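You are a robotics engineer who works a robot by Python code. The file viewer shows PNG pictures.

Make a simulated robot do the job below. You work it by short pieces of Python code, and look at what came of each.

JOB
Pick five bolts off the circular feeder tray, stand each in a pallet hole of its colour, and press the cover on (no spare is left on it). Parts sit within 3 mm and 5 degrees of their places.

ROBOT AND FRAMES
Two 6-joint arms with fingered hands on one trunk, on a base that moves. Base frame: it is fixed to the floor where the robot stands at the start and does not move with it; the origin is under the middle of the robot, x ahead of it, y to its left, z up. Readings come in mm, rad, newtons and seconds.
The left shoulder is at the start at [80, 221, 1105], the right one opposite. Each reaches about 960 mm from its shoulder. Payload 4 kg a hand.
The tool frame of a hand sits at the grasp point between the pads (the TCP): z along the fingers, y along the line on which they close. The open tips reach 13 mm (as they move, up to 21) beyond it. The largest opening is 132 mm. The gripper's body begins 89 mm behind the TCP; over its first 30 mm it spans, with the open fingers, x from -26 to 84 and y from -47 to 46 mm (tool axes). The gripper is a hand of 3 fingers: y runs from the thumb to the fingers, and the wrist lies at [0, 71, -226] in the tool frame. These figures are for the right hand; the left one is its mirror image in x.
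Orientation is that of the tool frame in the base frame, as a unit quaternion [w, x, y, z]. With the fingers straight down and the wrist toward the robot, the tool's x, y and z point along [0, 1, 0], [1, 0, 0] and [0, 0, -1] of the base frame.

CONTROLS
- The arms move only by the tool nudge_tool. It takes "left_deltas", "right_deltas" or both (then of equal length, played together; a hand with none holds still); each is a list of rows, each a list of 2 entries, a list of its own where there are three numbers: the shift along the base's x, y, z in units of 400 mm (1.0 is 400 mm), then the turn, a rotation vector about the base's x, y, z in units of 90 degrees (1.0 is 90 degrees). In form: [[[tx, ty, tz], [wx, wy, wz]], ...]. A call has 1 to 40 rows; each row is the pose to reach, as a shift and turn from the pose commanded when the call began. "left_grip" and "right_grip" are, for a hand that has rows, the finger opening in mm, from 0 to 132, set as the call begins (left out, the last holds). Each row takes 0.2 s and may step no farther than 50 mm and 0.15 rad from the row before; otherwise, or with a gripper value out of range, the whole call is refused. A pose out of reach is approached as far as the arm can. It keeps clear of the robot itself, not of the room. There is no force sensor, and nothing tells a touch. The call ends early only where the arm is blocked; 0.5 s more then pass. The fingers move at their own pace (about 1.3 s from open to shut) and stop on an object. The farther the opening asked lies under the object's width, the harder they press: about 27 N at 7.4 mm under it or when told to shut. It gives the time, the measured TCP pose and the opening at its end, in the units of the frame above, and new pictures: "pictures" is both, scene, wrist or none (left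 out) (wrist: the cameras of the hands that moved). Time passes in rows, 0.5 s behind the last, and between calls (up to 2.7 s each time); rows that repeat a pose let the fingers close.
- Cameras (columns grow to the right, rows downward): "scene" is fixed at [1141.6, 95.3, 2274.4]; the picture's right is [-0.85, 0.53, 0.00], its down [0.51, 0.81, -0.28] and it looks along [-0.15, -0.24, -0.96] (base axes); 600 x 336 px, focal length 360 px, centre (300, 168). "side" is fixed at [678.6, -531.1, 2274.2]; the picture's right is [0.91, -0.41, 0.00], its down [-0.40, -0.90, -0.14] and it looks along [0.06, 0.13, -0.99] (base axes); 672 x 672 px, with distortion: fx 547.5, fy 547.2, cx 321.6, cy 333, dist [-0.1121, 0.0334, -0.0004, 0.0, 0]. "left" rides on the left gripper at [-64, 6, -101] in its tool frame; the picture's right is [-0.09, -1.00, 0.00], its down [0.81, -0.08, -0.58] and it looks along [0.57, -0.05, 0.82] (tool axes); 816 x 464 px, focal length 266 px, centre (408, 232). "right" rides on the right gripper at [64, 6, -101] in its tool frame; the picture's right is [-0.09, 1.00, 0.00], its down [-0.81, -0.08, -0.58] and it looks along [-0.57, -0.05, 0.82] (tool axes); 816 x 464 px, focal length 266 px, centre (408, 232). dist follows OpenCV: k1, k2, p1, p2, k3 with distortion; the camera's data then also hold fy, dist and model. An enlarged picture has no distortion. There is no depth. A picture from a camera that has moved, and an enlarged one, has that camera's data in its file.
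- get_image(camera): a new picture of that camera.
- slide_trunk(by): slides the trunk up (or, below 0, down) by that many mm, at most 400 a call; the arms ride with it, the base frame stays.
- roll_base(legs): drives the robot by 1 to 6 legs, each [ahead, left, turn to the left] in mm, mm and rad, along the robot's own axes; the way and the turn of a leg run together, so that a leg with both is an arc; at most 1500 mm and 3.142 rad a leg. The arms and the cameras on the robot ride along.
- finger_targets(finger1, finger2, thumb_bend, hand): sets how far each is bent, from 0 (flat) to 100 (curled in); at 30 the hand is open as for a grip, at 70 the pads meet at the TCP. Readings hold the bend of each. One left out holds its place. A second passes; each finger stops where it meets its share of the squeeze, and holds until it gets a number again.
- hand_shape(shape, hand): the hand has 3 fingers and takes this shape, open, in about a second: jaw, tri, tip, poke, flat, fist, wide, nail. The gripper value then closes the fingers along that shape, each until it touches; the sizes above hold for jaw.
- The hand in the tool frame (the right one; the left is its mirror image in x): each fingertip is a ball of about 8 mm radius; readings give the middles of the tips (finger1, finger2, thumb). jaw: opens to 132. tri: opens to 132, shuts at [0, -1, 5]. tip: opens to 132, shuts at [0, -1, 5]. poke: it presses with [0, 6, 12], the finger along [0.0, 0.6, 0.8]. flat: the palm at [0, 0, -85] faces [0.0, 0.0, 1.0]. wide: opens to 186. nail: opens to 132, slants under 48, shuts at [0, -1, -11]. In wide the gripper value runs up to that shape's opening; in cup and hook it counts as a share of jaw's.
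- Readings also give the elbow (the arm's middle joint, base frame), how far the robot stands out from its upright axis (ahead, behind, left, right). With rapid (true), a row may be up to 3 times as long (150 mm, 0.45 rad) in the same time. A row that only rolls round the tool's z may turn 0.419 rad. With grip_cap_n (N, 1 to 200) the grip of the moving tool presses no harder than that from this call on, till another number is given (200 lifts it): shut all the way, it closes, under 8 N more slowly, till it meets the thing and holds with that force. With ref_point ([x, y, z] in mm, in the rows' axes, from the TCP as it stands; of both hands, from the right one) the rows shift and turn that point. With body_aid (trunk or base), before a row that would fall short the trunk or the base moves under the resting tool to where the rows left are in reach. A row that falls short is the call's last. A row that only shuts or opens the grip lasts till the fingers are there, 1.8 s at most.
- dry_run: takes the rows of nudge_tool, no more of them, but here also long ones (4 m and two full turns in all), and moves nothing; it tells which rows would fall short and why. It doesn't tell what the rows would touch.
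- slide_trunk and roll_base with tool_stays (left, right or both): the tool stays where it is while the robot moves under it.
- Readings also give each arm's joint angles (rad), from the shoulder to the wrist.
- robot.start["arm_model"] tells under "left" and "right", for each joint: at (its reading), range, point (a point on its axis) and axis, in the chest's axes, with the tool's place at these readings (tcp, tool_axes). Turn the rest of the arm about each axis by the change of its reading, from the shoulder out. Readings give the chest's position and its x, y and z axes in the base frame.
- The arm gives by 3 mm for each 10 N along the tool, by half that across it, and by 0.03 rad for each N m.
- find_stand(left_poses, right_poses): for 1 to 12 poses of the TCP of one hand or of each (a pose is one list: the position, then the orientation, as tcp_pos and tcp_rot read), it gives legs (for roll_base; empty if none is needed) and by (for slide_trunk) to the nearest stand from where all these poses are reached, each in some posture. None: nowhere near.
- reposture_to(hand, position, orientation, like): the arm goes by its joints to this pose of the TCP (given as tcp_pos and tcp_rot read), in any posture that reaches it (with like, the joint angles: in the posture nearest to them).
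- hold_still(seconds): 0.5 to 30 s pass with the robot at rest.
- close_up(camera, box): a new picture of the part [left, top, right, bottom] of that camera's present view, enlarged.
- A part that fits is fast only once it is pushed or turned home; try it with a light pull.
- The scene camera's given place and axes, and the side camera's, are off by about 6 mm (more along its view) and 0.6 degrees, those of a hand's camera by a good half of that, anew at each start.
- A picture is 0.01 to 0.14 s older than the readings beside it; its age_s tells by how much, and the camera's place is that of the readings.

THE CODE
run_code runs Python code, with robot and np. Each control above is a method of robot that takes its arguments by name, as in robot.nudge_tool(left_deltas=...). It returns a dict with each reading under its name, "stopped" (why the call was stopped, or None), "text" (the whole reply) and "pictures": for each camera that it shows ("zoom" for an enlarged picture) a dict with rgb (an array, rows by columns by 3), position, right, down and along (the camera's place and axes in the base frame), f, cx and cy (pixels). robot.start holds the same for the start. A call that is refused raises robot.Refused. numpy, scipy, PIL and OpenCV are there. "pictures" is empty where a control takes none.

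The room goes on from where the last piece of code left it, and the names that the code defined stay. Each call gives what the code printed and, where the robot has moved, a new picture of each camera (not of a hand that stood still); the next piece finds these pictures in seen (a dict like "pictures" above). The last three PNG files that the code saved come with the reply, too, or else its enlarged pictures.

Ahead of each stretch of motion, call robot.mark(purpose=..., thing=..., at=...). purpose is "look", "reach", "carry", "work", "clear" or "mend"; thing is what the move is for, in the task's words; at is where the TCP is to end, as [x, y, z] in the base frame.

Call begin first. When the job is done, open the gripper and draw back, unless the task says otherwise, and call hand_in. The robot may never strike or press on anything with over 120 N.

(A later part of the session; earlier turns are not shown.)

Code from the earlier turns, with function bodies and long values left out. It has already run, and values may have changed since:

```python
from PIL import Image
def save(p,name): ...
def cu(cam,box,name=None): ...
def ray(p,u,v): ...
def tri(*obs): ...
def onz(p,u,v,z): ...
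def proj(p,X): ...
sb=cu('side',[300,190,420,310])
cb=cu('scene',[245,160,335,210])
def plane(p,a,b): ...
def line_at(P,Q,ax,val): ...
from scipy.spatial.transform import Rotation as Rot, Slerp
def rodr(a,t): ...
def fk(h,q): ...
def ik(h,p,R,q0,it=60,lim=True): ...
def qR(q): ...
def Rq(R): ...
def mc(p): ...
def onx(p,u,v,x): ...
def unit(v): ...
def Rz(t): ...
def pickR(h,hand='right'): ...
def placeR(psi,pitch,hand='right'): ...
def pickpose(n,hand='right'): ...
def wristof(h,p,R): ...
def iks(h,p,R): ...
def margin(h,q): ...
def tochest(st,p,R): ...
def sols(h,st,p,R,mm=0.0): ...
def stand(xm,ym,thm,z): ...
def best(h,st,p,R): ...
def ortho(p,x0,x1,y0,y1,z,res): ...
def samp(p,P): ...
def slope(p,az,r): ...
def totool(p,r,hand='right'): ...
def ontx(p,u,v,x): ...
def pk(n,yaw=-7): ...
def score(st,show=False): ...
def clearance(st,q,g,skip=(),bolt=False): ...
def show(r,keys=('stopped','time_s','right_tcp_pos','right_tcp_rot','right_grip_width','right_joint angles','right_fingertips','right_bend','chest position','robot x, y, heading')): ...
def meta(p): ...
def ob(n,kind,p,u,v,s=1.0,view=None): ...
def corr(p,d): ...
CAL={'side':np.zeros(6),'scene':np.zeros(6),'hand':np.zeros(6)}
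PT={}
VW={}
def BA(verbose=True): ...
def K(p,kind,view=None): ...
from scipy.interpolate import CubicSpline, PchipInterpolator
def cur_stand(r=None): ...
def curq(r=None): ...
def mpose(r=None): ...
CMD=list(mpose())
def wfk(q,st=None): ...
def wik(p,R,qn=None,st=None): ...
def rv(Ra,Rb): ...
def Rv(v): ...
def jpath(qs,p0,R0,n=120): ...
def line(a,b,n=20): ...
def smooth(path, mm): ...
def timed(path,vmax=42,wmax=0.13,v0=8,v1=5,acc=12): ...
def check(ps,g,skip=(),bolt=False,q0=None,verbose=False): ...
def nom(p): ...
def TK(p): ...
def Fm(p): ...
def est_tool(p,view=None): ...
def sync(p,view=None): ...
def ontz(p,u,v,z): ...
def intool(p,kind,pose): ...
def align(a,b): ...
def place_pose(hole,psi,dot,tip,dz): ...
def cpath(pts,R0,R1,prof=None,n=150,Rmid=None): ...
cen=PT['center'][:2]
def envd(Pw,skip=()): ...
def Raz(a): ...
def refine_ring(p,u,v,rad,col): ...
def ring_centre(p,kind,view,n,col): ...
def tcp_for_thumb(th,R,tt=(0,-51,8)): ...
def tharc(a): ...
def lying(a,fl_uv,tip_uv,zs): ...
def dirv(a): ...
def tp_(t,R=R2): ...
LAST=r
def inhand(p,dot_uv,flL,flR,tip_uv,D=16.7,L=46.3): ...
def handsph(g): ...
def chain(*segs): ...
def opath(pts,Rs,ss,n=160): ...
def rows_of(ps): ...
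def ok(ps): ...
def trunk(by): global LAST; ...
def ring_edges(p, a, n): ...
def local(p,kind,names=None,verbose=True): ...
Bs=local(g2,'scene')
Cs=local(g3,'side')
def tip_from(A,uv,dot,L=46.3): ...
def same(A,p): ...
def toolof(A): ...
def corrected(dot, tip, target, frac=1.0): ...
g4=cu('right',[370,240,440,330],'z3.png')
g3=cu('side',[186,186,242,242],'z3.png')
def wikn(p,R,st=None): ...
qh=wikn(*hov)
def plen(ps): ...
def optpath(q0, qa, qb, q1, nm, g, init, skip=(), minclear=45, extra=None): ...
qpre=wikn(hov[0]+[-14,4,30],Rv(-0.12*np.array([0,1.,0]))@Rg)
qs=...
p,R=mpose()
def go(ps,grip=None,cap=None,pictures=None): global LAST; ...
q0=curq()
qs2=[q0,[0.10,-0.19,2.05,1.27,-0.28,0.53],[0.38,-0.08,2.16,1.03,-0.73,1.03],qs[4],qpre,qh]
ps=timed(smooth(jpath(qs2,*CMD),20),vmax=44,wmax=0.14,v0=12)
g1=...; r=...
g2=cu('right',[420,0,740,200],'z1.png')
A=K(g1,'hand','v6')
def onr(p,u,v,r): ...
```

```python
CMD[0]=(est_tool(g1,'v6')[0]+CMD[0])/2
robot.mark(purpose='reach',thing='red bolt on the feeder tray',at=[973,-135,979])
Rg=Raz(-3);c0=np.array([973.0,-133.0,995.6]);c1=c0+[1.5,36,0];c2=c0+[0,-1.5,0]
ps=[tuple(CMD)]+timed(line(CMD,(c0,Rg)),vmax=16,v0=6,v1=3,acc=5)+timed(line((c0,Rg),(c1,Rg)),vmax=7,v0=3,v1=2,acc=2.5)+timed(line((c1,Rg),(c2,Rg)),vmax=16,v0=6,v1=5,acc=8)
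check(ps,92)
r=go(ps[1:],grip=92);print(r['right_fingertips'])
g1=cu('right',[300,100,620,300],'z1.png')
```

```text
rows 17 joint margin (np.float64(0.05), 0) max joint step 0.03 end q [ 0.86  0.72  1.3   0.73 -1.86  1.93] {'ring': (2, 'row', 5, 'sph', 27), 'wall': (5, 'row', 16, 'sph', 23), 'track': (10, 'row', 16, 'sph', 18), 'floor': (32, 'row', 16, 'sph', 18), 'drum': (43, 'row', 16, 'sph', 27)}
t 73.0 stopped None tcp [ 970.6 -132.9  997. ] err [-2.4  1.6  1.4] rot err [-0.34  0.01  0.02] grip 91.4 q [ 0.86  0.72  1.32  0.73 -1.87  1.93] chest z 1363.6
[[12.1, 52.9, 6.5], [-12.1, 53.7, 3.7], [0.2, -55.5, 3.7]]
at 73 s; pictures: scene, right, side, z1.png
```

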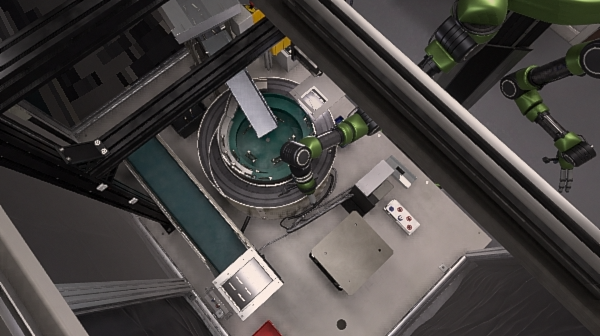

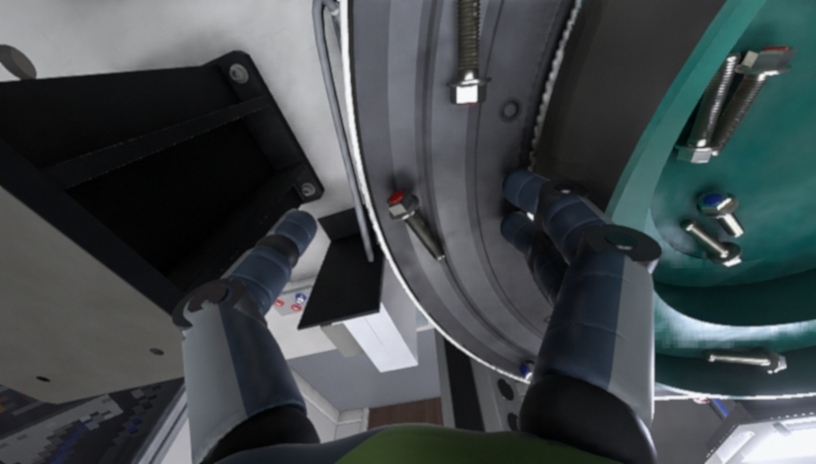

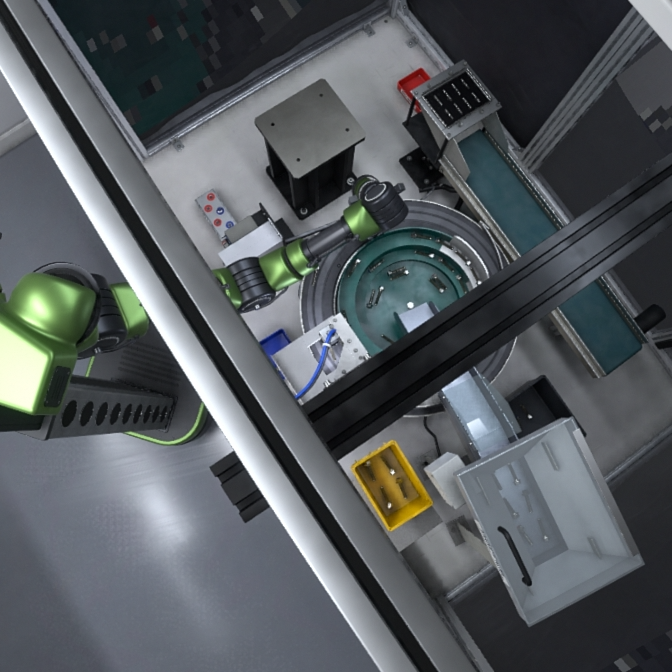

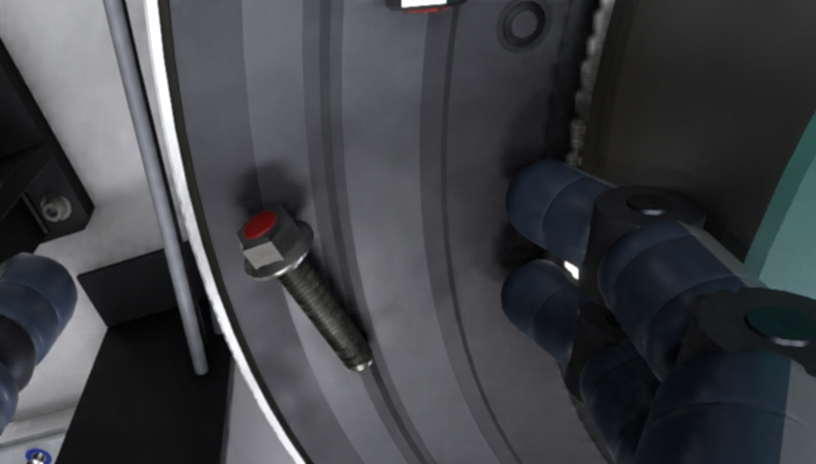

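```python
A=K(g1,'hand');s2=onz(A,522.5,23,PT['screw2'][2]);print('screw check',s2-PT['screw2']);A['position']=A['position']-(s2-PT['screw2'])*0.7
hd,h=lying(A,(278,250),(358,360),980.4);gp=hd-15*h;print(gp,np.linalg.norm(gp[:2]-cen));pt=toolof(A)[0];print(pt,CMD[0])
_e3=envd
def envd(Pw,skip=()):
    a=_e3(Pw,skip)
    if 'wall' in a:
        rho=np.linalg.norm(Pw[:,:2]-cen,axis=1);az=np.degrees(np.arctan2(Pw[:,1]-cen[1],Pw[:,0]-cen[0]))%360;top=np.interp(az,[0,77,93,180,270,360],[1040,1029,1027,1008,1050,1050])
        d=np.stack([np.abs(rho-177.5)-3,Pw[:,2]-top],-1);a['wall']=np.linalg.norm(np.maximum(d,0),axis=1)+np.minimum(d.max(1),0)
    return a
for az in(0,5,10,15,20,25):
    q=wikn(np.r_[gp[:2],979],Raz(az));print(az,q,round(margin('right',q),2),[round(clearance(cur_stand(),q,g)['wall'][0],1) for g in(8,22,32)])
```

```text
screw check [0.63 0.95 0.  ]
flange [ 976.21 -132.95  988.9 ] tip [ 940.23 -147.29  984.5 ] len 39.0 heading 21.7 head top [ 982.99 -130.25  988.9 ]
[ 969.06 -135.8   988.9 ] 247.4788693075183
[ 971.49 -134.04  995.82] [ 973.  -134.5  995.6]
0 [ 0.86  0.7   1.28  0.74 -1.87  1.86] 0.14 [np.float64(4.0), np.float64(0.8), np.float64(-1.4)]
5 [ 0.86  0.72  1.25  0.75 -1.91  1.79] 0.09 [np.float64(4.3), np.float64(1.2), np.float64(-0.8)]
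10 [ 0.86  0.74  1.21  0.75 -1.96  1.71] 0.05 [np.float64(3.4), np.float64(0.3), np.float64(-1.7)]
15 [ 0.86  0.76  1.18  0.76 -2.    1.64] 0.01 [np.float64(3.0), np.float64(-0.0), np.float64(-2.1)]
20 [ 0.86  0.78  1.15  0.75 -2.04  1.56] -0.03 [np.float64(3.2), np.float64(0.2), np.float64(-1.9)]
25 [ 0.85  0.79  1.11  0.74 -2.08  1.49] -0.08 [np.float64(3.8), np.float64(0.9), np.float64(-1.1)]
at 73 s; pictures: none, as the robot has not moved
```

```python
CMD[0]=(pt+CMD[0])/2
Rg=Raz(10);c=np.r_[gp[:2],0]-2.3*Rg[:,1]+0.4*Rg[:,0]
a1=(np.r_[c[:2],994.5],Rg);a2=(np.r_[c[:2],979.6],Rg)
ps=line(CMD,a1,4)[1:]+line(a1,a2,5)[1:]
r=go(ps,grip=22);print(r['right_fingertips'])
g1=cu('right',[320,150,520,310],'z1.png')
```

```text
t 75.6 stopped None tcp [ 968.6 -132.5  980.7] err [-0.5  1.   1.1] rot err [-0.22 -0.13  0.1 ] grip 21.9 q [ 0.86  0.74  1.23  0.76 -1.96  1.72] chest z 1363.6
[[12.0, 19.3, -9.5], [-11.4, 18.4, -10.2], [-0.8, -19.8, -11.6]]
at 76 s; pictures: scene, right, side, z1.png
```

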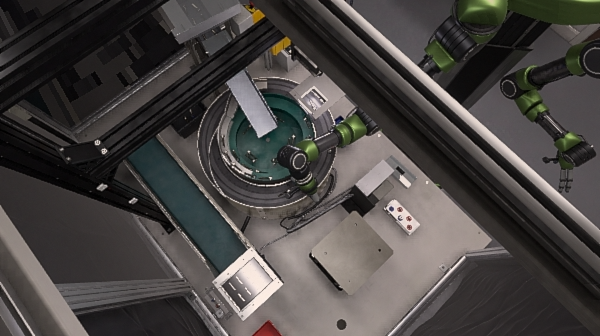

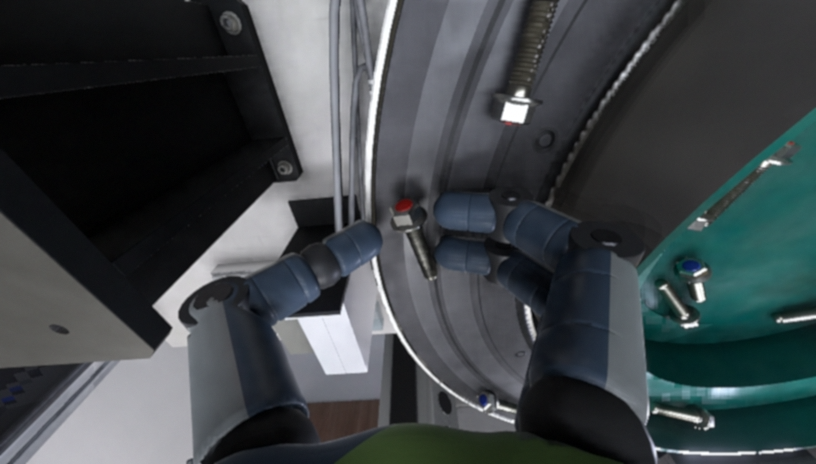

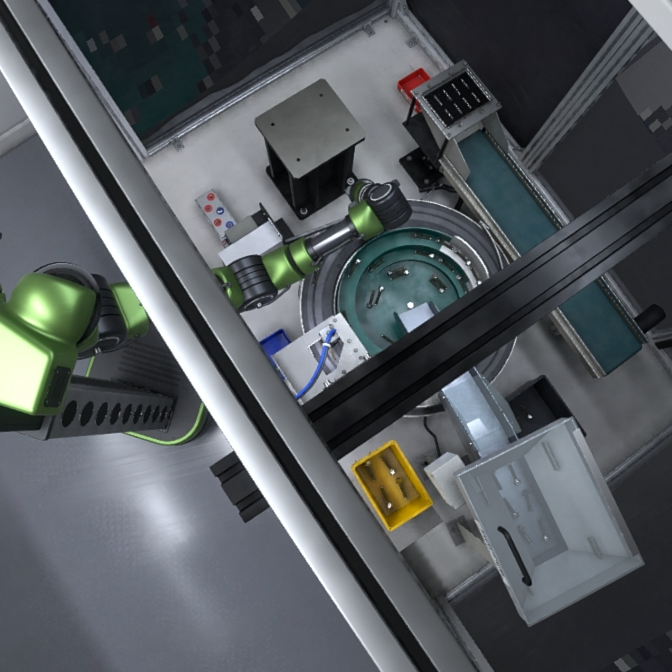

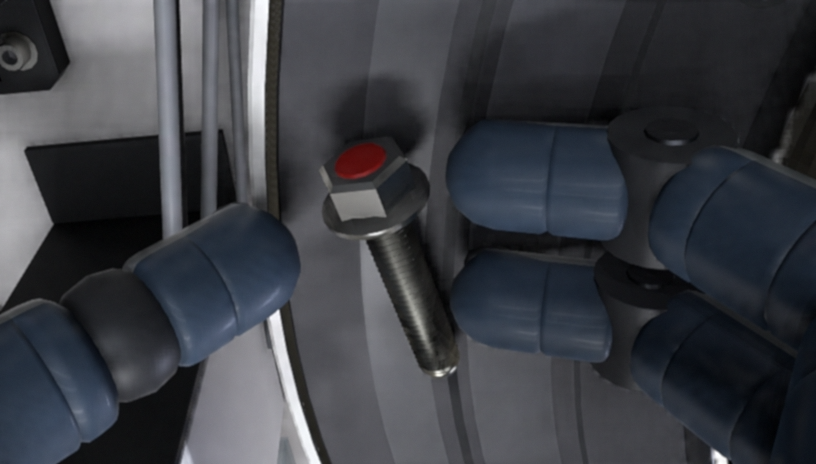

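```python
IH=inhand(g1,(360,161),(323,216),(429,187),(437,362),D=16.45)
T=TK(g1);p,R=est_tool(g1);print(p)
for z in(-10,-9,-8):
    A_,B_=onz(T,323,216,z),onz(T,429,187,z);print(z,'dot',onz(T,360,161,z-.8),'flange',(A_+B_)/2,np.linalg.norm(A_-B_).round(2),'tip',onz(T,437,362,z+4.3))
A=K(seen['right'],'hand');print('screws',onz(A,545.5,140,PT['screw2'][2])-PT['screw2'],onz(A,520,354,PT['screw'][2])-PT['screw'])
```

```text
dot [ 15.29  -0.37 -10.03] tip [-29.77   8.94  -4.86] axis [-0.97  0.2   0.11]
[ 967.93 -132.62  979.78]
-10 dot [ 15.72  -0.32 -10.8 ] flange [  8.31   1.19 -10.  ] 16.3 tip [-28.95   8.92  -5.7 ]
-9 dot [15.16 -0.38 -9.8 ] flange [ 7.68  1.14 -9.  ] 16.47 tip [-29.92   8.95  -4.7 ]
-8 dot [14.61 -0.45 -8.8 ] flange [ 7.05  1.09 -8.  ] 16.64 tip [-30.9    8.98  -3.7 ]
screws [-0.29  0.83  0.  ] [0.75 1.35 0.  ]
at 76 s; pictures: none, as the robot has not moved
```

```python
tg=(CMD[0]+CMD[1]@[0.2,0.6,2.6],CMD[1])
r=go([tg]);r=go([tg]*2,grip=0,cap=5);print(r['right_fingertips'],r['right_bend'])
gA=cu('right',[320,150,520,310],'z1.png')
```

```text
t 76.3 stopped None tcp [ 968.6 -134.4  978.8] err [-0.8 -0.4  1.8] rot err [-0.22 -0.13  0.21] grip 21.9 q [ 0.86  0.73  1.23  0.76 -1.96  1.72] chest z 1363.6
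t 77.6 stopped None tcp [ 967.7 -132.3  977.9] err [-1.7  1.7  0.9] rot err [-0.23 -0.02  0.21] grip 10.3 q [ 0.86  0.73  1.23  0.76 -1.96  1.72] chest z 1363.6
[[12.5, 9.2, -10.5], [-12.1, 5.8, -12.1], [-0.3, -18.1, -12.3]] [74.0, 75.0, 50.0]
at 78 s; pictures: scene, right, side, z1.png
```

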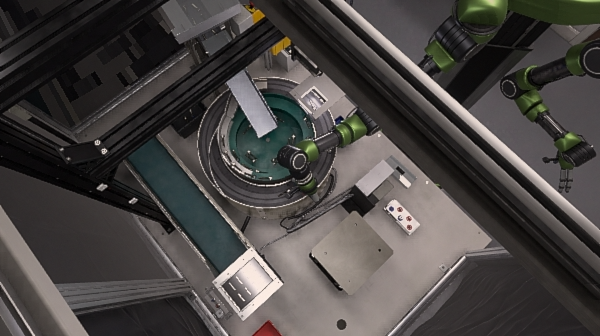

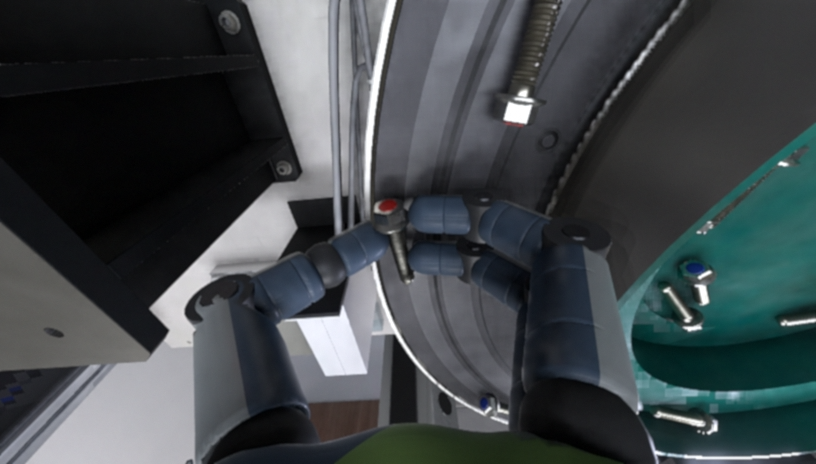

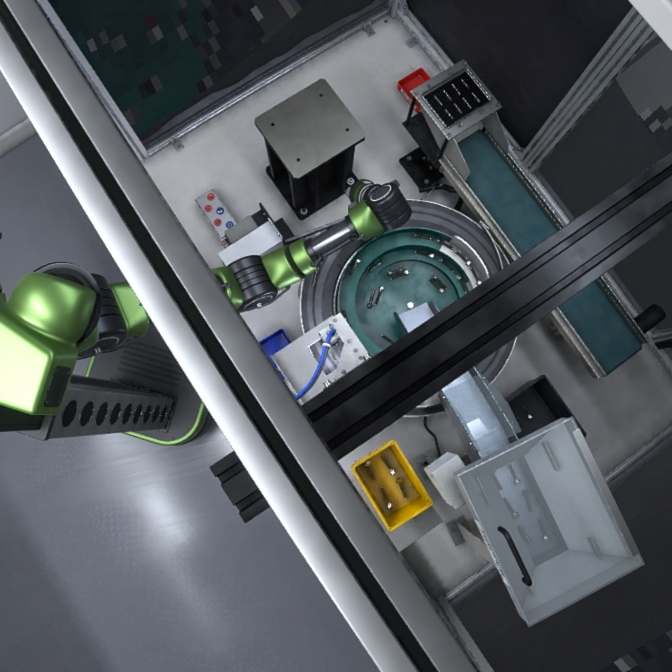

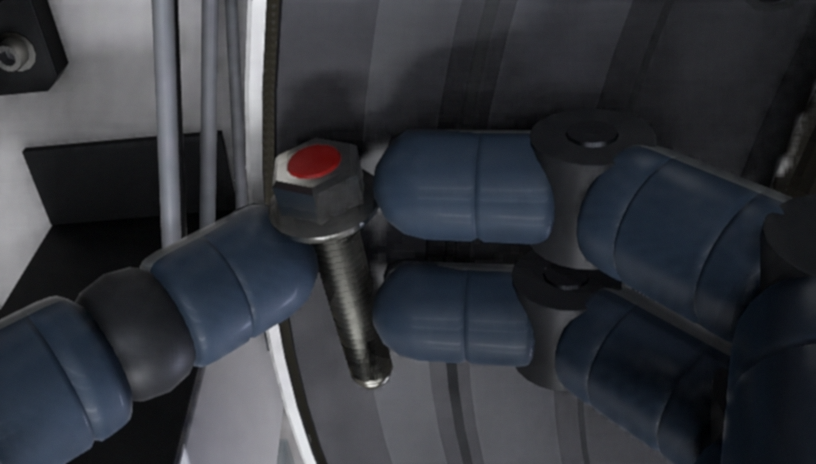

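```python
robot.mark(purpose='carry',thing='red bolt to the far red pallet hole',at=[643,194,738])
r=go([(CMD[0]+[0,0,z],CMD[1]) for z in(2,5,10,16,22)]);print(r['right_fingertips'],r['right_bend'])
gB=cu('right',[320,150,520,310],'z1.png')
```

```text
t 79.0 stopped None tcp [ 968.4 -134.1 1000.6] err [-1.  -0.1  1.6] rot err [-0.22 -0.13  0.21] grip 9.0 q [ 0.86  0.75  1.25  0.77 -1.99  1.75] chest z 1363.6
[[12.5, 9.2, -10.5], [-12.1, 5.8, -12.1], [0.0, -16.3, -12.7]] [74.0, 75.0, 50.0]
at 79 s; pictures: scene, right, side, z1.png
```

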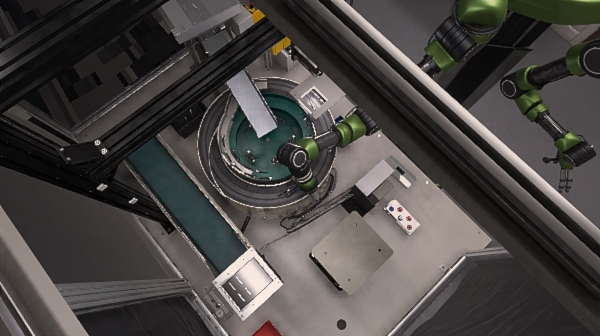

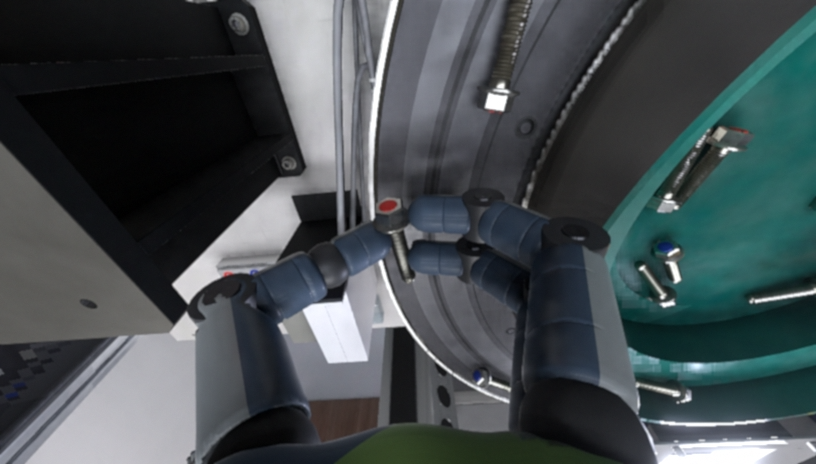

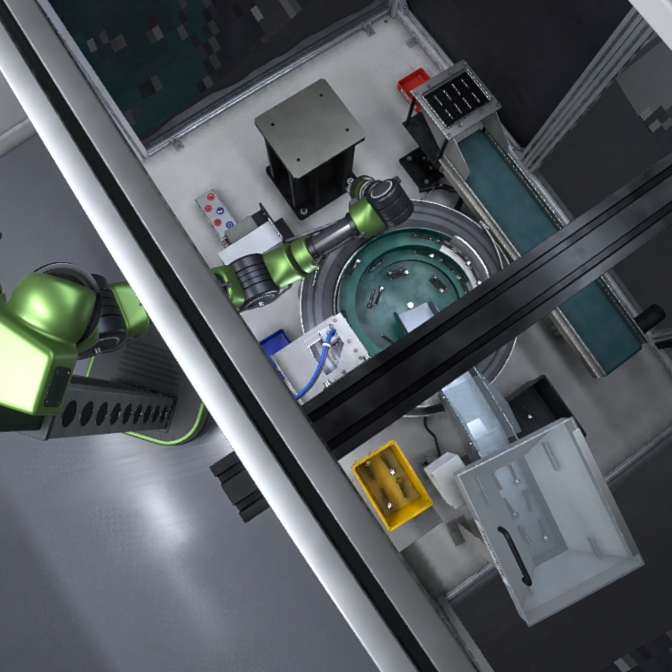

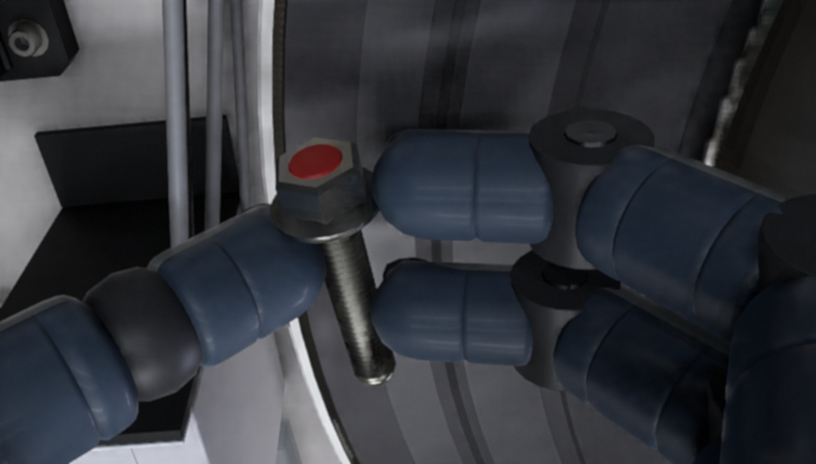

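```python
r=robot.hold_still(seconds=2);LAST=r;print(r['time_s'],r['right_grip_width'],r['right_fingertips'],r['right_bend'])
gC=cu('right',[320,150,520,310],'z1.png')
d=np.abs(np.asarray(gC['rgb']).astype(int)-np.asarray(gB['rgb']).astype(int)).sum(-1)
Image.fromarray(np.clip(d*4,0,255).astype(np.uint8)).save('z2.png')
```

```text
81.0 8.9 [[12.5, 9.2, -10.5], [-12.1, 5.8, -12.1], [0.0, -16.3, -12.7]] [74.0, 76.0, 50.0]
at 81 s; pictures: scene, side, z1.png, z2.png
```

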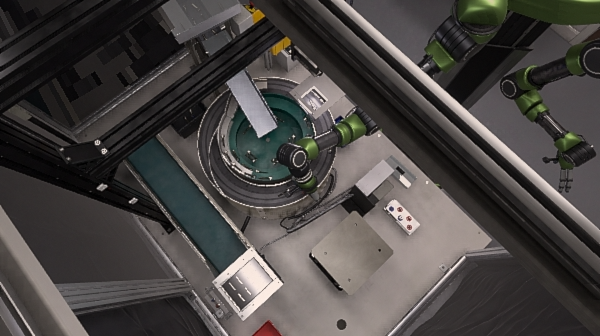

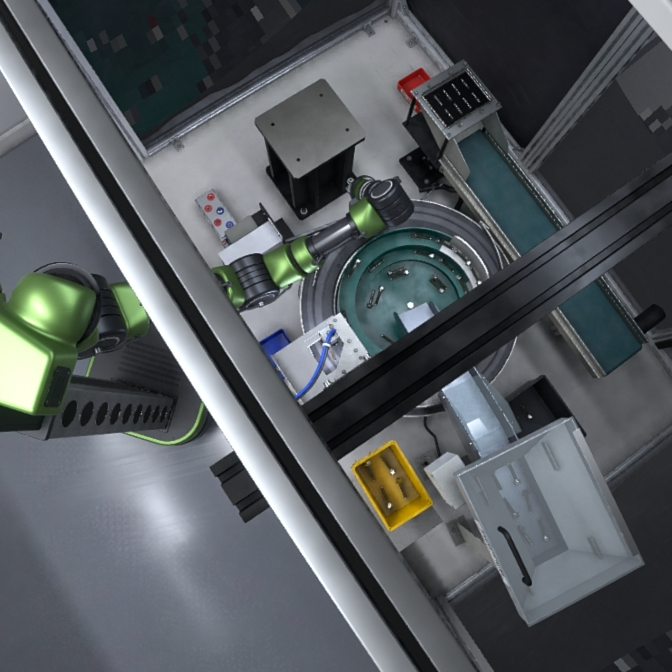

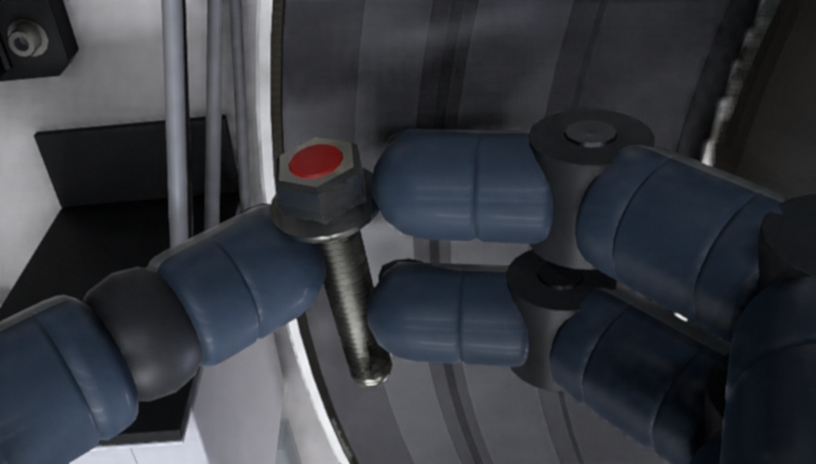

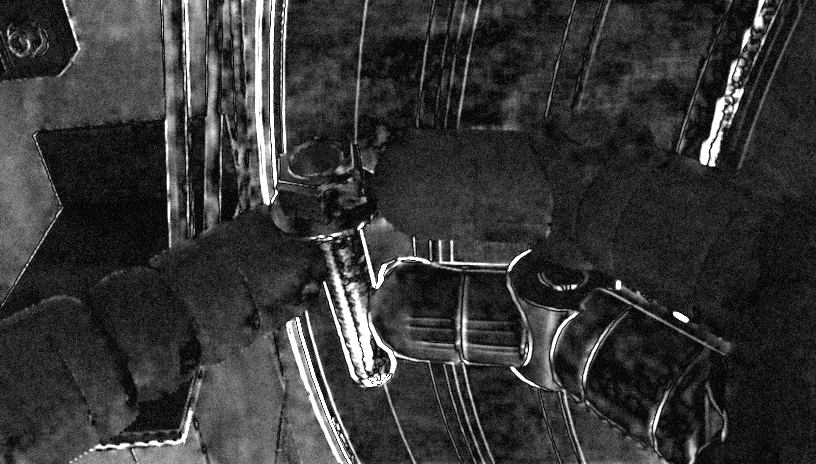

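```python
IH=inhand(gC,(316,161),(271,212),(377,197),(372,371),D=16.45)
print(wfk(curq())[0]-mpose()[0],np.degrees(rv(wfk(curq())[1],mpose()[1])))
def jtimed(qs,vmax=44,wmax=0.135,v0=8,v1=5,acc=12,slow=0.5,n=240):
    qs=np.array(qs);d=np.r_[0,np.cumsum(np.linalg.norm(np.diff(qs,axis=0)*[2,2,2,1,1,1],axis=1))];d/=d[-1]
    cs=CubicSpline(d,qs,bc_type='natural');Q=cs(np.linspace(0,1,n))
    k=np.where(np.sign(Q[1:,4])!=np.sign(Q[:-1,4]))[0]
    if len(k):  # hold the forearm roll while the wrist passes through straight
        k=k[0];w=np.exp(-(Q[:,4]/0.45)**4);dq=(Q[k,3]-Q[:,3])*w*(np.abs(np.arange(n)-k)<n/3);Q[:,3]+=dq;Q[:,5]-=dq
    pa,Ra=wfk(qs[0]);dp=CMD[0]-pa;dr=rv(CMD[1],Ra);P=[];Rs=[]
    for i,q in enumerate(Q):
        p,R=wfk(q);w=max(0,1-i/n*4);P.append(p+dp*w);Rs.append(Rv(dr*w)@R)
    P=np.array(P);Rs=Rot.from_matrix(Rs)
    ds=np.maximum(np.linalg.norm(np.diff(P,axis=0),axis=1),(Rs[1:]*Rs[:-1].inv()).magnitude()*vmax/wmax);s=np.r_[0,np.cumsum(ds)]
    v=np.minimum(vmax*(1-(1-slow)*np.exp(-(Q[:,4]/0.3)**2)),np.minimum(np.sqrt(v0**2+2*acc*s),np.sqrt(v1**2+2*acc*(s[-1]-s))))
    T=np.r_[0,np.cumsum(ds*2/(v[1:]+v[:-1]))];m=int(np.ceil(T[-1]));si=np.clip(np.interp(np.arange(1,m+1)*T[-1]/m,T,s),0,s[-1])
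    return [(np.array([np.interp(x,s,P[:,i]) for i in range(3)]),R) for x,R in zip(si,Slerp(s,Rs)(si).as_matrix())]
hov=place_pose(PT['Rfar'],0,*IH,14);qh=wik(*hov);print(hov[0],qh,wik(hov[0]-[0,0,24],hov[1]))
qpre=wik(hov[0]+[4,-3,45],hov[1]);q0=curq()
qu=wikn(CMD[0]+[-8,8,45],Rv(-0.14*np.array([0,1.,0]))@Rz(-0.08)@CMD[1]);print(qu)
qs=optpath(q0,[qu],[qpre],qh,3,8,[[0.78,0.36,2.02,0.87,-1.63,1.8],[0.28,-0.14,2.1,0.98,-0.6,1.0],[-0.27,-0.15,1.7,1.2,0.28,0.5]],minclear=50);print(np.array(qs))
ps=jtimed(qs);check(ps,8,verbose=True);ok(ps)
```

```text
dot [14.42 -6.91 -7.39] tip [-31.6   -2.95  -4.15] axis [-0.99  0.09  0.07]
[ 0.76 -0.33  1.97] [ 0.31 -0.23 -0.19]
[640.75 189.23 758.15] [-0.55  0.12  0.83  1.01  0.92  0.92] [-0.55  0.22  0.59  0.93  1.    1.06]
[ 0.84  0.69  1.51  0.76 -1.97  1.86]
[[ 0.86  0.76  1.25  0.77 -1.99  1.75]
 [ 0.84  0.69  1.51  0.76 -1.97  1.86]
 [ 0.77  0.34  2.03  0.87 -1.65  1.78]
 [ 0.28 -0.18  2.13  0.97 -0.59  1.02]
 [-0.25 -0.17  1.68  1.2   0.29  0.53]
 [-0.54  0.02  1.13  1.13  0.82  0.71]
 [-0.55  0.12  0.83  1.01  0.92  0.92]]
0 [ 0.85  0.74  1.31  0.76 -1.98  1.78] [ 968. -132. 1012.]
1 [ 0.84  0.71  1.44  0.76 -1.98  1.84] [ 964. -128. 1033.]
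2 [ 0.83  0.64  1.62  0.77 -1.94  1.88] [ 954. -118. 1053.]
3 [ 0.82  0.55  1.78  0.8  -1.87  1.88] [ 939. -101. 1064.]
4 [ 0.8   0.46  1.91  0.83 -1.78  1.85] [ 923.  -79. 1069.]
5 [ 0.77  0.36  2.01  0.86 -1.68  1.8 ] [ 908.  -54. 1071.]
6 [ 0.73  0.27  2.08  0.88 -1.55  1.72] [ 892.  -26. 1073.]
7 [ 0.67  0.17  2.14  0.89 -1.4   1.62] [ 877.    2. 1074.]
8 [ 0.6   0.08  2.17  0.9  -1.24  1.5 ] [ 861.   30. 1074.]
9 [ 0.52 -0.01  2.19  0.91 -1.05  1.36] [ 843.   57. 1073.]
10 [ 0.41 -0.1   2.18  0.93 -0.84  1.21] [ 822.   81. 1068.]
11 [ 0.28 -0.18  2.13  0.97 -0.6   1.01] [ 798.  104. 1058.]
12 [ 0.14 -0.22  2.05  1.1  -0.35  0.76] [ 772.  128. 1042.]
13 [ 0.03 -0.22  1.97  1.13 -0.17  0.67] [ 758.  141. 1016.]
14 [-0.04 -0.22  1.91  1.13 -0.05  0.64] [747. 149. 995.]
15 [-0.1  -0.21  1.85  1.13  0.05  0.62] [738. 157. 976.]
16 [-0.16 -0.2   1.78  1.13  0.15  0.6 ] [727. 165. 956.]
17 [-0.24 -0.17  1.69  1.14  0.27  0.59] [713. 173. 931.]
18 [-0.33 -0.14  1.57  1.18  0.42  0.56] [696. 180. 898.]
19 [-0.42 -0.09  1.44  1.2   0.58  0.56] [675. 183. 861.]
20 [-0.51 -0.03  1.25  1.17  0.74  0.64] [654. 185. 824.]
21 [-0.55  0.04  1.05  1.1   0.86  0.76] [642. 187. 792.]
22 [-0.55  0.1   0.9   1.04  0.9   0.87] [641. 189. 769.]
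23 [-0.55  0.12  0.83  1.01  0.92  0.92] [641. 189. 758.]
rows 24 joint margin (np.float64(0.023), 0) max joint step 0.25 end q [-0.55  0.12  0.83  1.01  0.92  0.92] {'ring': (34, 'row', 0, 'sph', 36), 'wall': (23, 'row', 0, 'sph', 32), 'track': (39, 'row', 0, 'sph', 34), 'ped': (50, 'row', 11, 'sph', 28), 'cover': (43, 'row', 23, 'sph', 17), 'pallet': (22, 'row', 23, 'sph', 29), 'table': (32, 'row', 23, 'sph', 17)}
every row is in reach
at 81 s; pictures: scene, side
```

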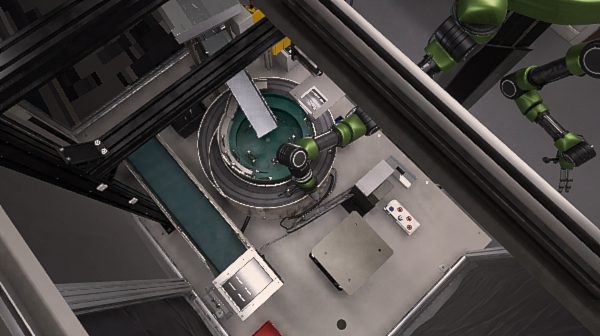

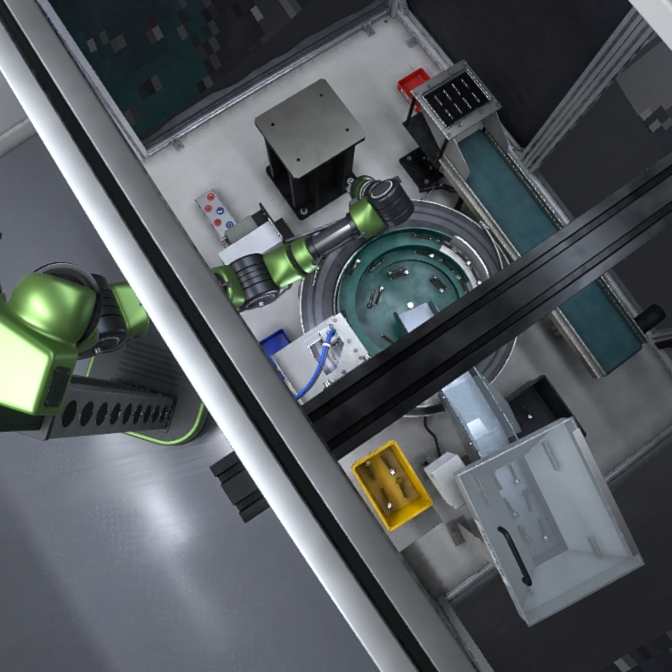

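```python
def look_place():
    global g1,g2,g3,g4
    g1=cu('right',[310,170,510,370],'z1.png');g2=cu('scene',[375,196,431,234]);g3=cu('side',[186,186,242,242]);g4=cu('right',[365,180,445,310],'z2.png')
def crops(X):
    out=[]
    for p,k in((g2,'scene'),(g3,'side')):
        u,v=proj(K(p,k),X).astype(int);w=45 if k=='scene' else 90;im=np.asarray(p['rgb']).astype(np.uint8);im=np.pad(im,((w,w),(w,w),(0,0)))[v:v+2*w,u:u+2*w]
        out.append(np.asarray(Image.fromarray(im).resize((720,720),Image.BICUBIC)));print(k,'crop origin',u-w,v-w,'scale',720/(2*w))
    Image.fromarray(np.hstack(out)).save('z3.png')
r=go(ps);print(r['right_fingertips'])
if not r['short']: look_place();crops(PT['Rfar']+[0,0,38])
```

```text
t 87.2 stopped None tcp [640.8 190.1 757.5] err [ 0.   0.9 -0.6] rot err [ 0.1  -0.28 -0.18] grip 6.5 q [-0.55  0.12  0.84  1.    0.93  0.92] chest z 1363.0
[[12.3, 8.0, -10.9], [-11.0, 5.2, -12.2], [-0.3, -16.4, -11.3]]
scene crop origin 335 222 scale 8.0
side crop origin 178 -16 scale 4.0
at 87 s; pictures: scene, right, side, z1.png, z2.png, z3.png
```

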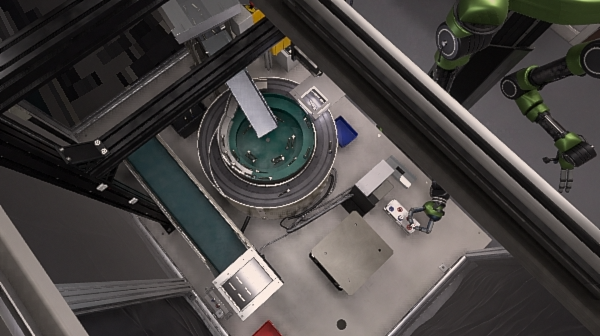

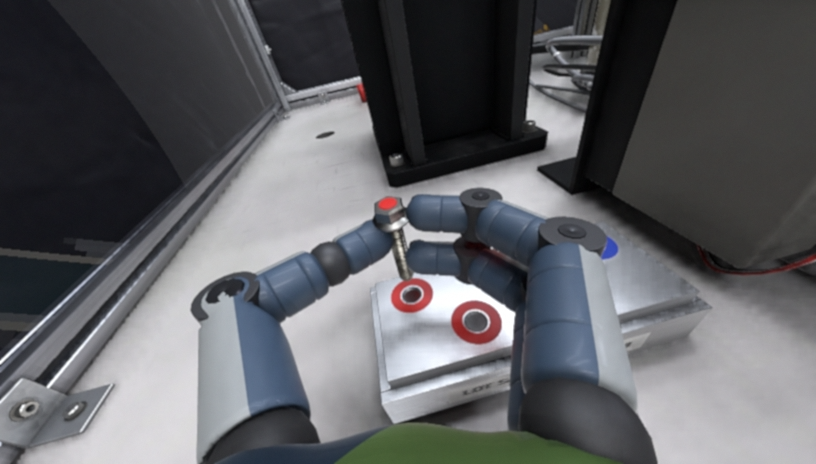

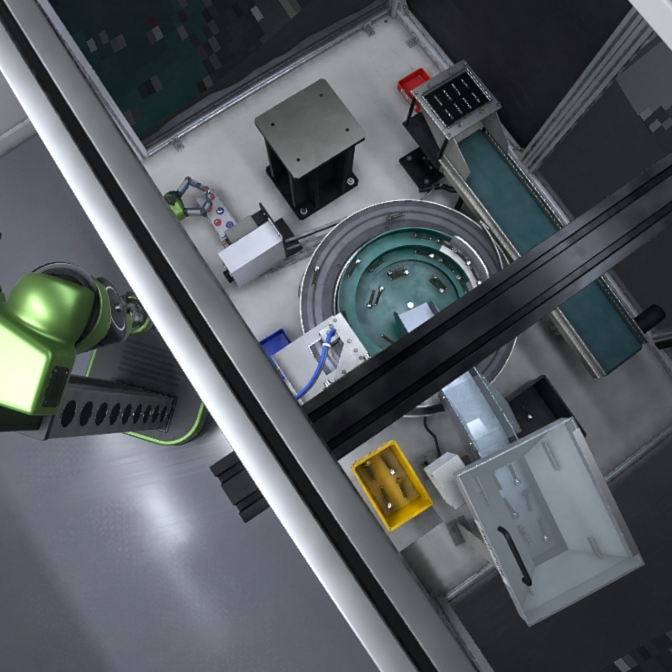

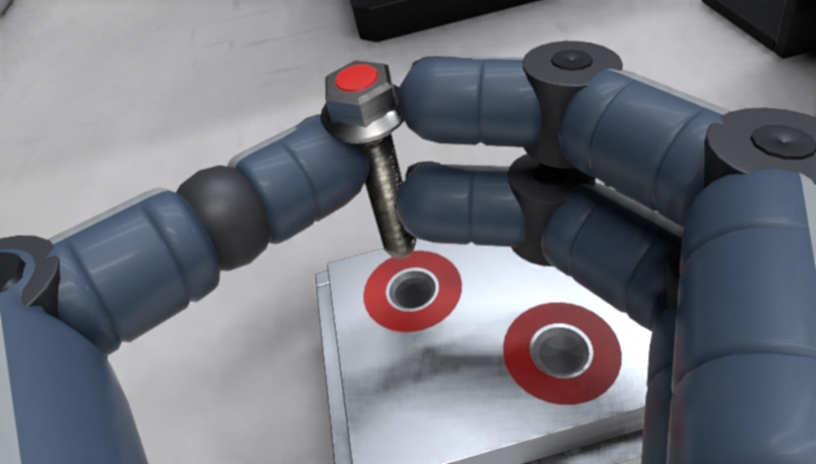

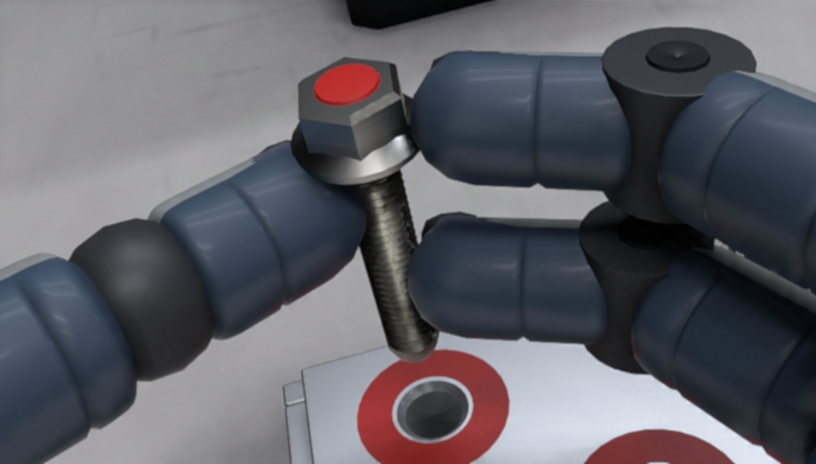

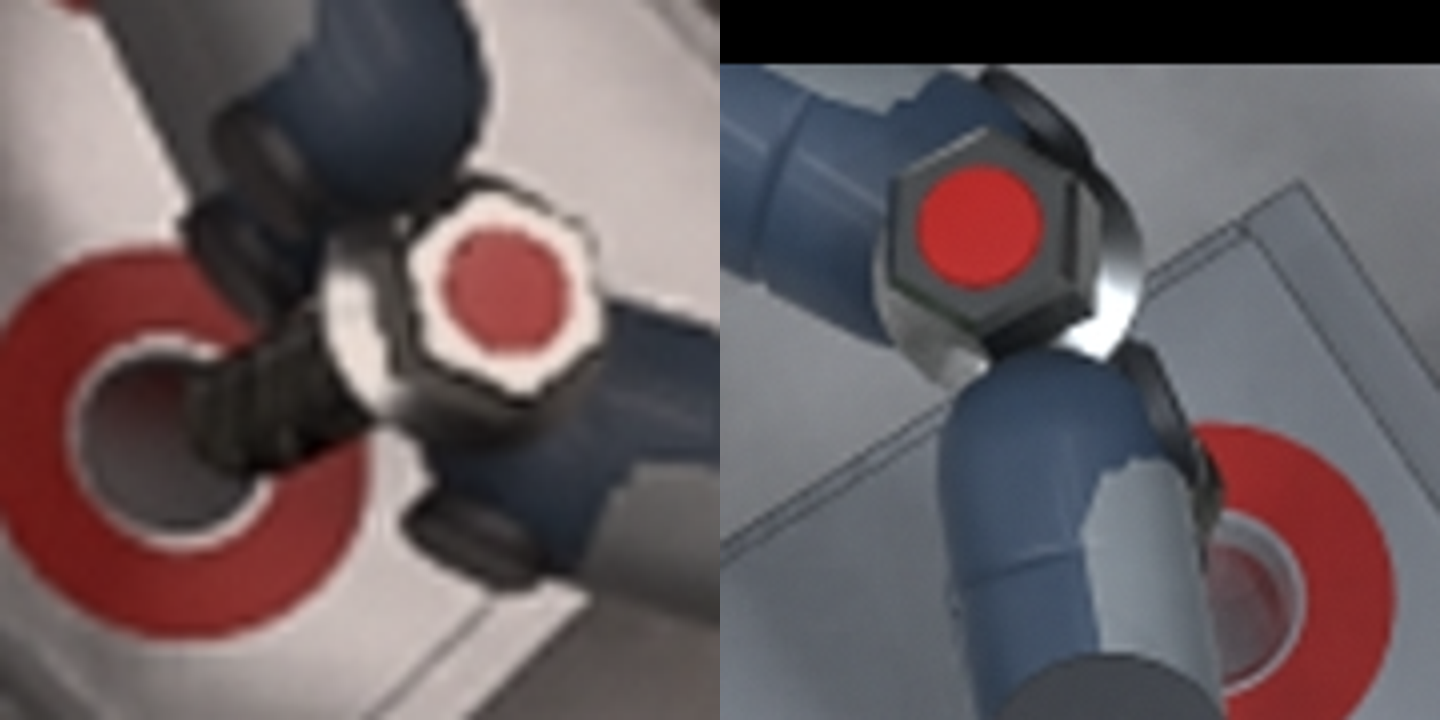

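```python
def measure(n,dot_h,dot_c,dot_s,tip_h,tip_c):
    global A,Bs,Cs
    A=local(g1,'hand',verbose=False);Bs=local(g2,'scene',verbose=False);Cs=local(g3,'side',verbose=False);A4=same(A,g4)
    obs=[(A4,*dot_h),(Bs,*dot_c)]+([(Cs,*dot_s)] if dot_s else [])
    dot,r1=tri(*obs);tip2=tip_from(A4,tip_h,dot,46.4)
    tip,r2=tri((A4,*tip_h),(Bs,*tip_c)) if tip_c else (tip2,None)
    p,R=toolof(A);print('dot',dot-PT[n],r1,'tip',tip-PT[n],r2,'by length',tip2-PT[n],'tool',p-CMD[0],'in hand',R.T@(dot-p),R.T@(tip-p));CMD[0]=p
    return dot,(tip+tip2)/2
def knuckles(pose,yoff=0):
    hs=handsph(8);hs=hs[:27];W=pose[0]+(hs[:,:3]+[0,yoff,0])@pose[1].T;return (W[:,2]-hs[:,3]-PT['Rfar'][2])[9:18].round(1)
dot,tip=measure('Rfar',(347,83),(397.8,257.8),(242.6,40.4),(409,335),(365,273.5))
ax=unit(tip-dot);print('lean',np.degrees(ax[:2]))
for lean in([0,0],[0,-3],[0,-4]):
    want=unit([np.radians(lean[0]),np.radians(lean[1]),-1]);Q=align(ax,want);pose=(PT['Rfar']+[0,0,-8]+Q@(CMD[0]-tip),Q@CMD[1]);print(lean,knuckles(pose,-2.5),wik(*pose))
```

```text
dot [-1.92 -0.75 62.11] [0.2, 0.1, 0.1] tip [ 0.66  0.21 16.41] [0.2, 0.2] by length [ 1.19  0.56 15.83] tool [ 0.23 -0.38 -0.63] in hand [16.73 -6.8  -9.65] [-28.6   -3.63  -4.08]
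lean [3.54 1.41]
[0, 0] [ 0.9 -0.8  0.3  5.5  0.1 -0.3  2.9 -0.5  0. ] [-0.54  0.16  0.75  1.01  0.89  0.97]
[0, -3] [1.6 1.  3.1 7.3 1.3 2.1 5.2 1.6 2.6] [-0.54  0.15  0.77  1.06  0.86  0.89]
[0, -4] [1.8 1.6 4.  7.8 1.7 2.8 5.9 2.2 3.4] [-0.54  0.15  0.78  1.08  0.85  0.86]
at 87 s; pictures: none, as the robot has not moved
```

```python
def insert_rows(n,dot,tip,depth,lean=(0,0)):
    ax=unit(tip-dot);want=unit([np.radians(lean[0]),np.radians(lean[1]),-1]);Q=align(ax,want);base=PT[n]+Q@(CMD[0]-tip);R=Q@CMD[1];h0=tip[2]-PT[n][2]
    zs=[h0*0.72,h0*0.42,2.5,-0.5,-3.5,-depth+1.2,-depth];return [(base+[0,0,z],R) for z in zs]
ps=insert_rows('Rfar',dot,tip,7.2,(-0.5,-2.5));print(knuckles(ps[-1],-2.5))
r=go(ps);print(r['right_fingertips'])
g1=cu('right',[310,170,510,370],'z1.png');g4=cu('right',[365,180,445,310],'z2.png')
A=local(g1,'hand',verbose=False);print(toolof(A)[0]-CMD[0])
```

```text
[2.3 1.7 3.8 8.5 2.  2.7 6.1 2.2 3.2]
t 88.9 stopped None tcp [640.3 190.2 735.6] err [-1.7 -0.2  1.5] rot err [ 0.03 -0.09 -0.12] grip 6.5 q [-0.54  0.14  0.81  1.08  0.86  0.87] chest z 1363.0
[[12.3, 8.0, -10.9], [-11.0, 5.2, -12.2], [-0.3, -16.4, -11.3]]
[-1.01 -0.15  0.91]
at 89 s; pictures: scene, right, side, z1.png, z2.png
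```

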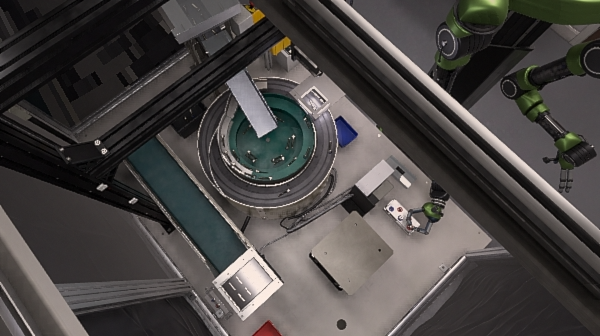

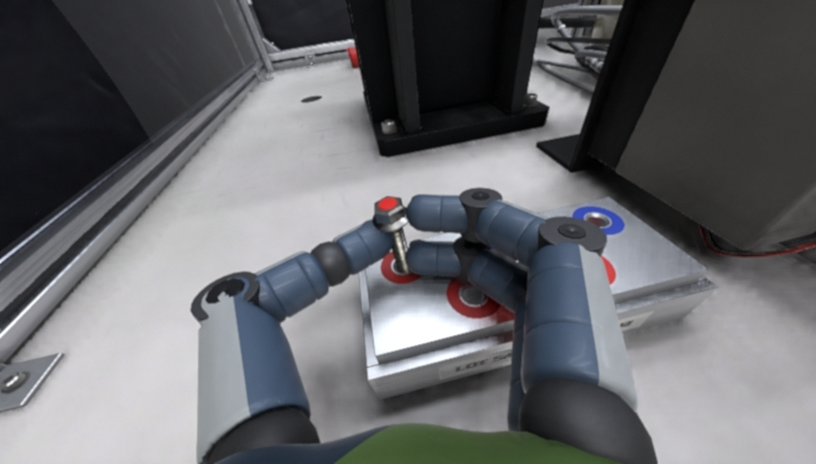

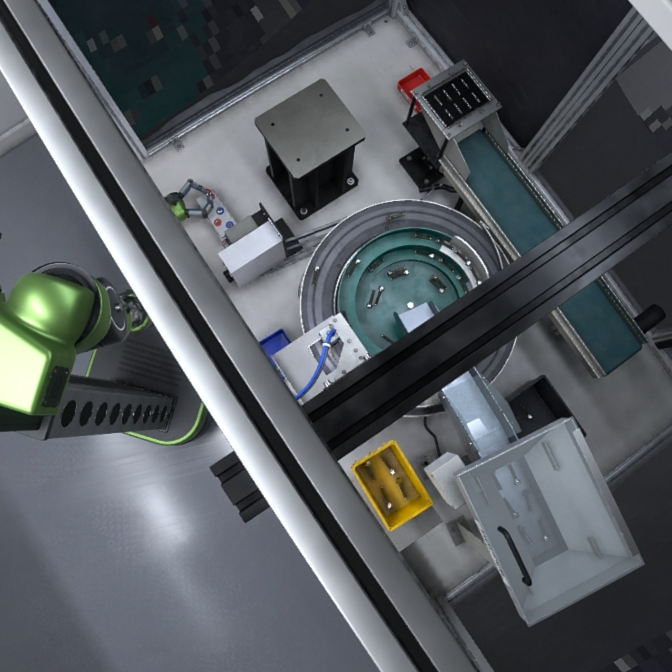

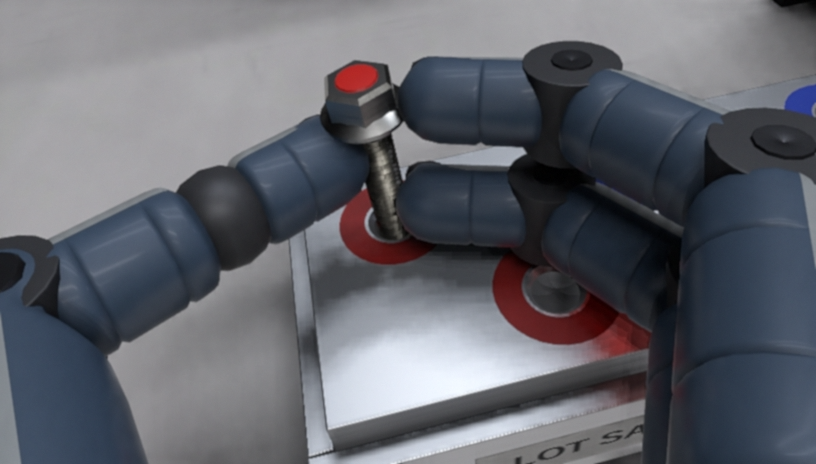

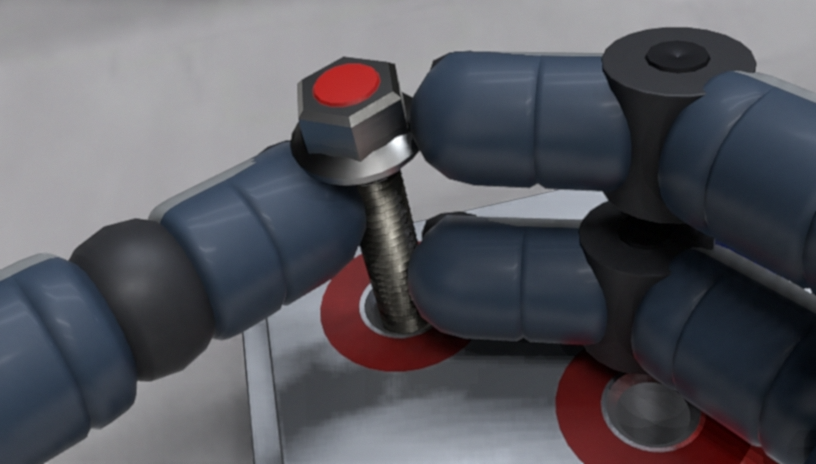

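```python
robot.mark(purpose='clear',thing='red bolt in its hole',at=[638,190,790])
r=go([tuple(CMD)],grip=31)
look_place();crops(PT['Rfar']+[0,0,15])
```

```text
t 90.1 stopped None tcp [640.2 190.2 735.5] err [-1.8 -0.2  1.4] rot err [ 0.03 -0.01 -0.12] grip 31.0 q [-0.54  0.14  0.81  1.08  0.86  0.87] chest z 1363.0
scene crop origin 320 228 scale 8.0
side crop origin 197 20 scale 4.0
at 90 s; pictures: scene, right, side, z1.png, z2.png, z3.png
```

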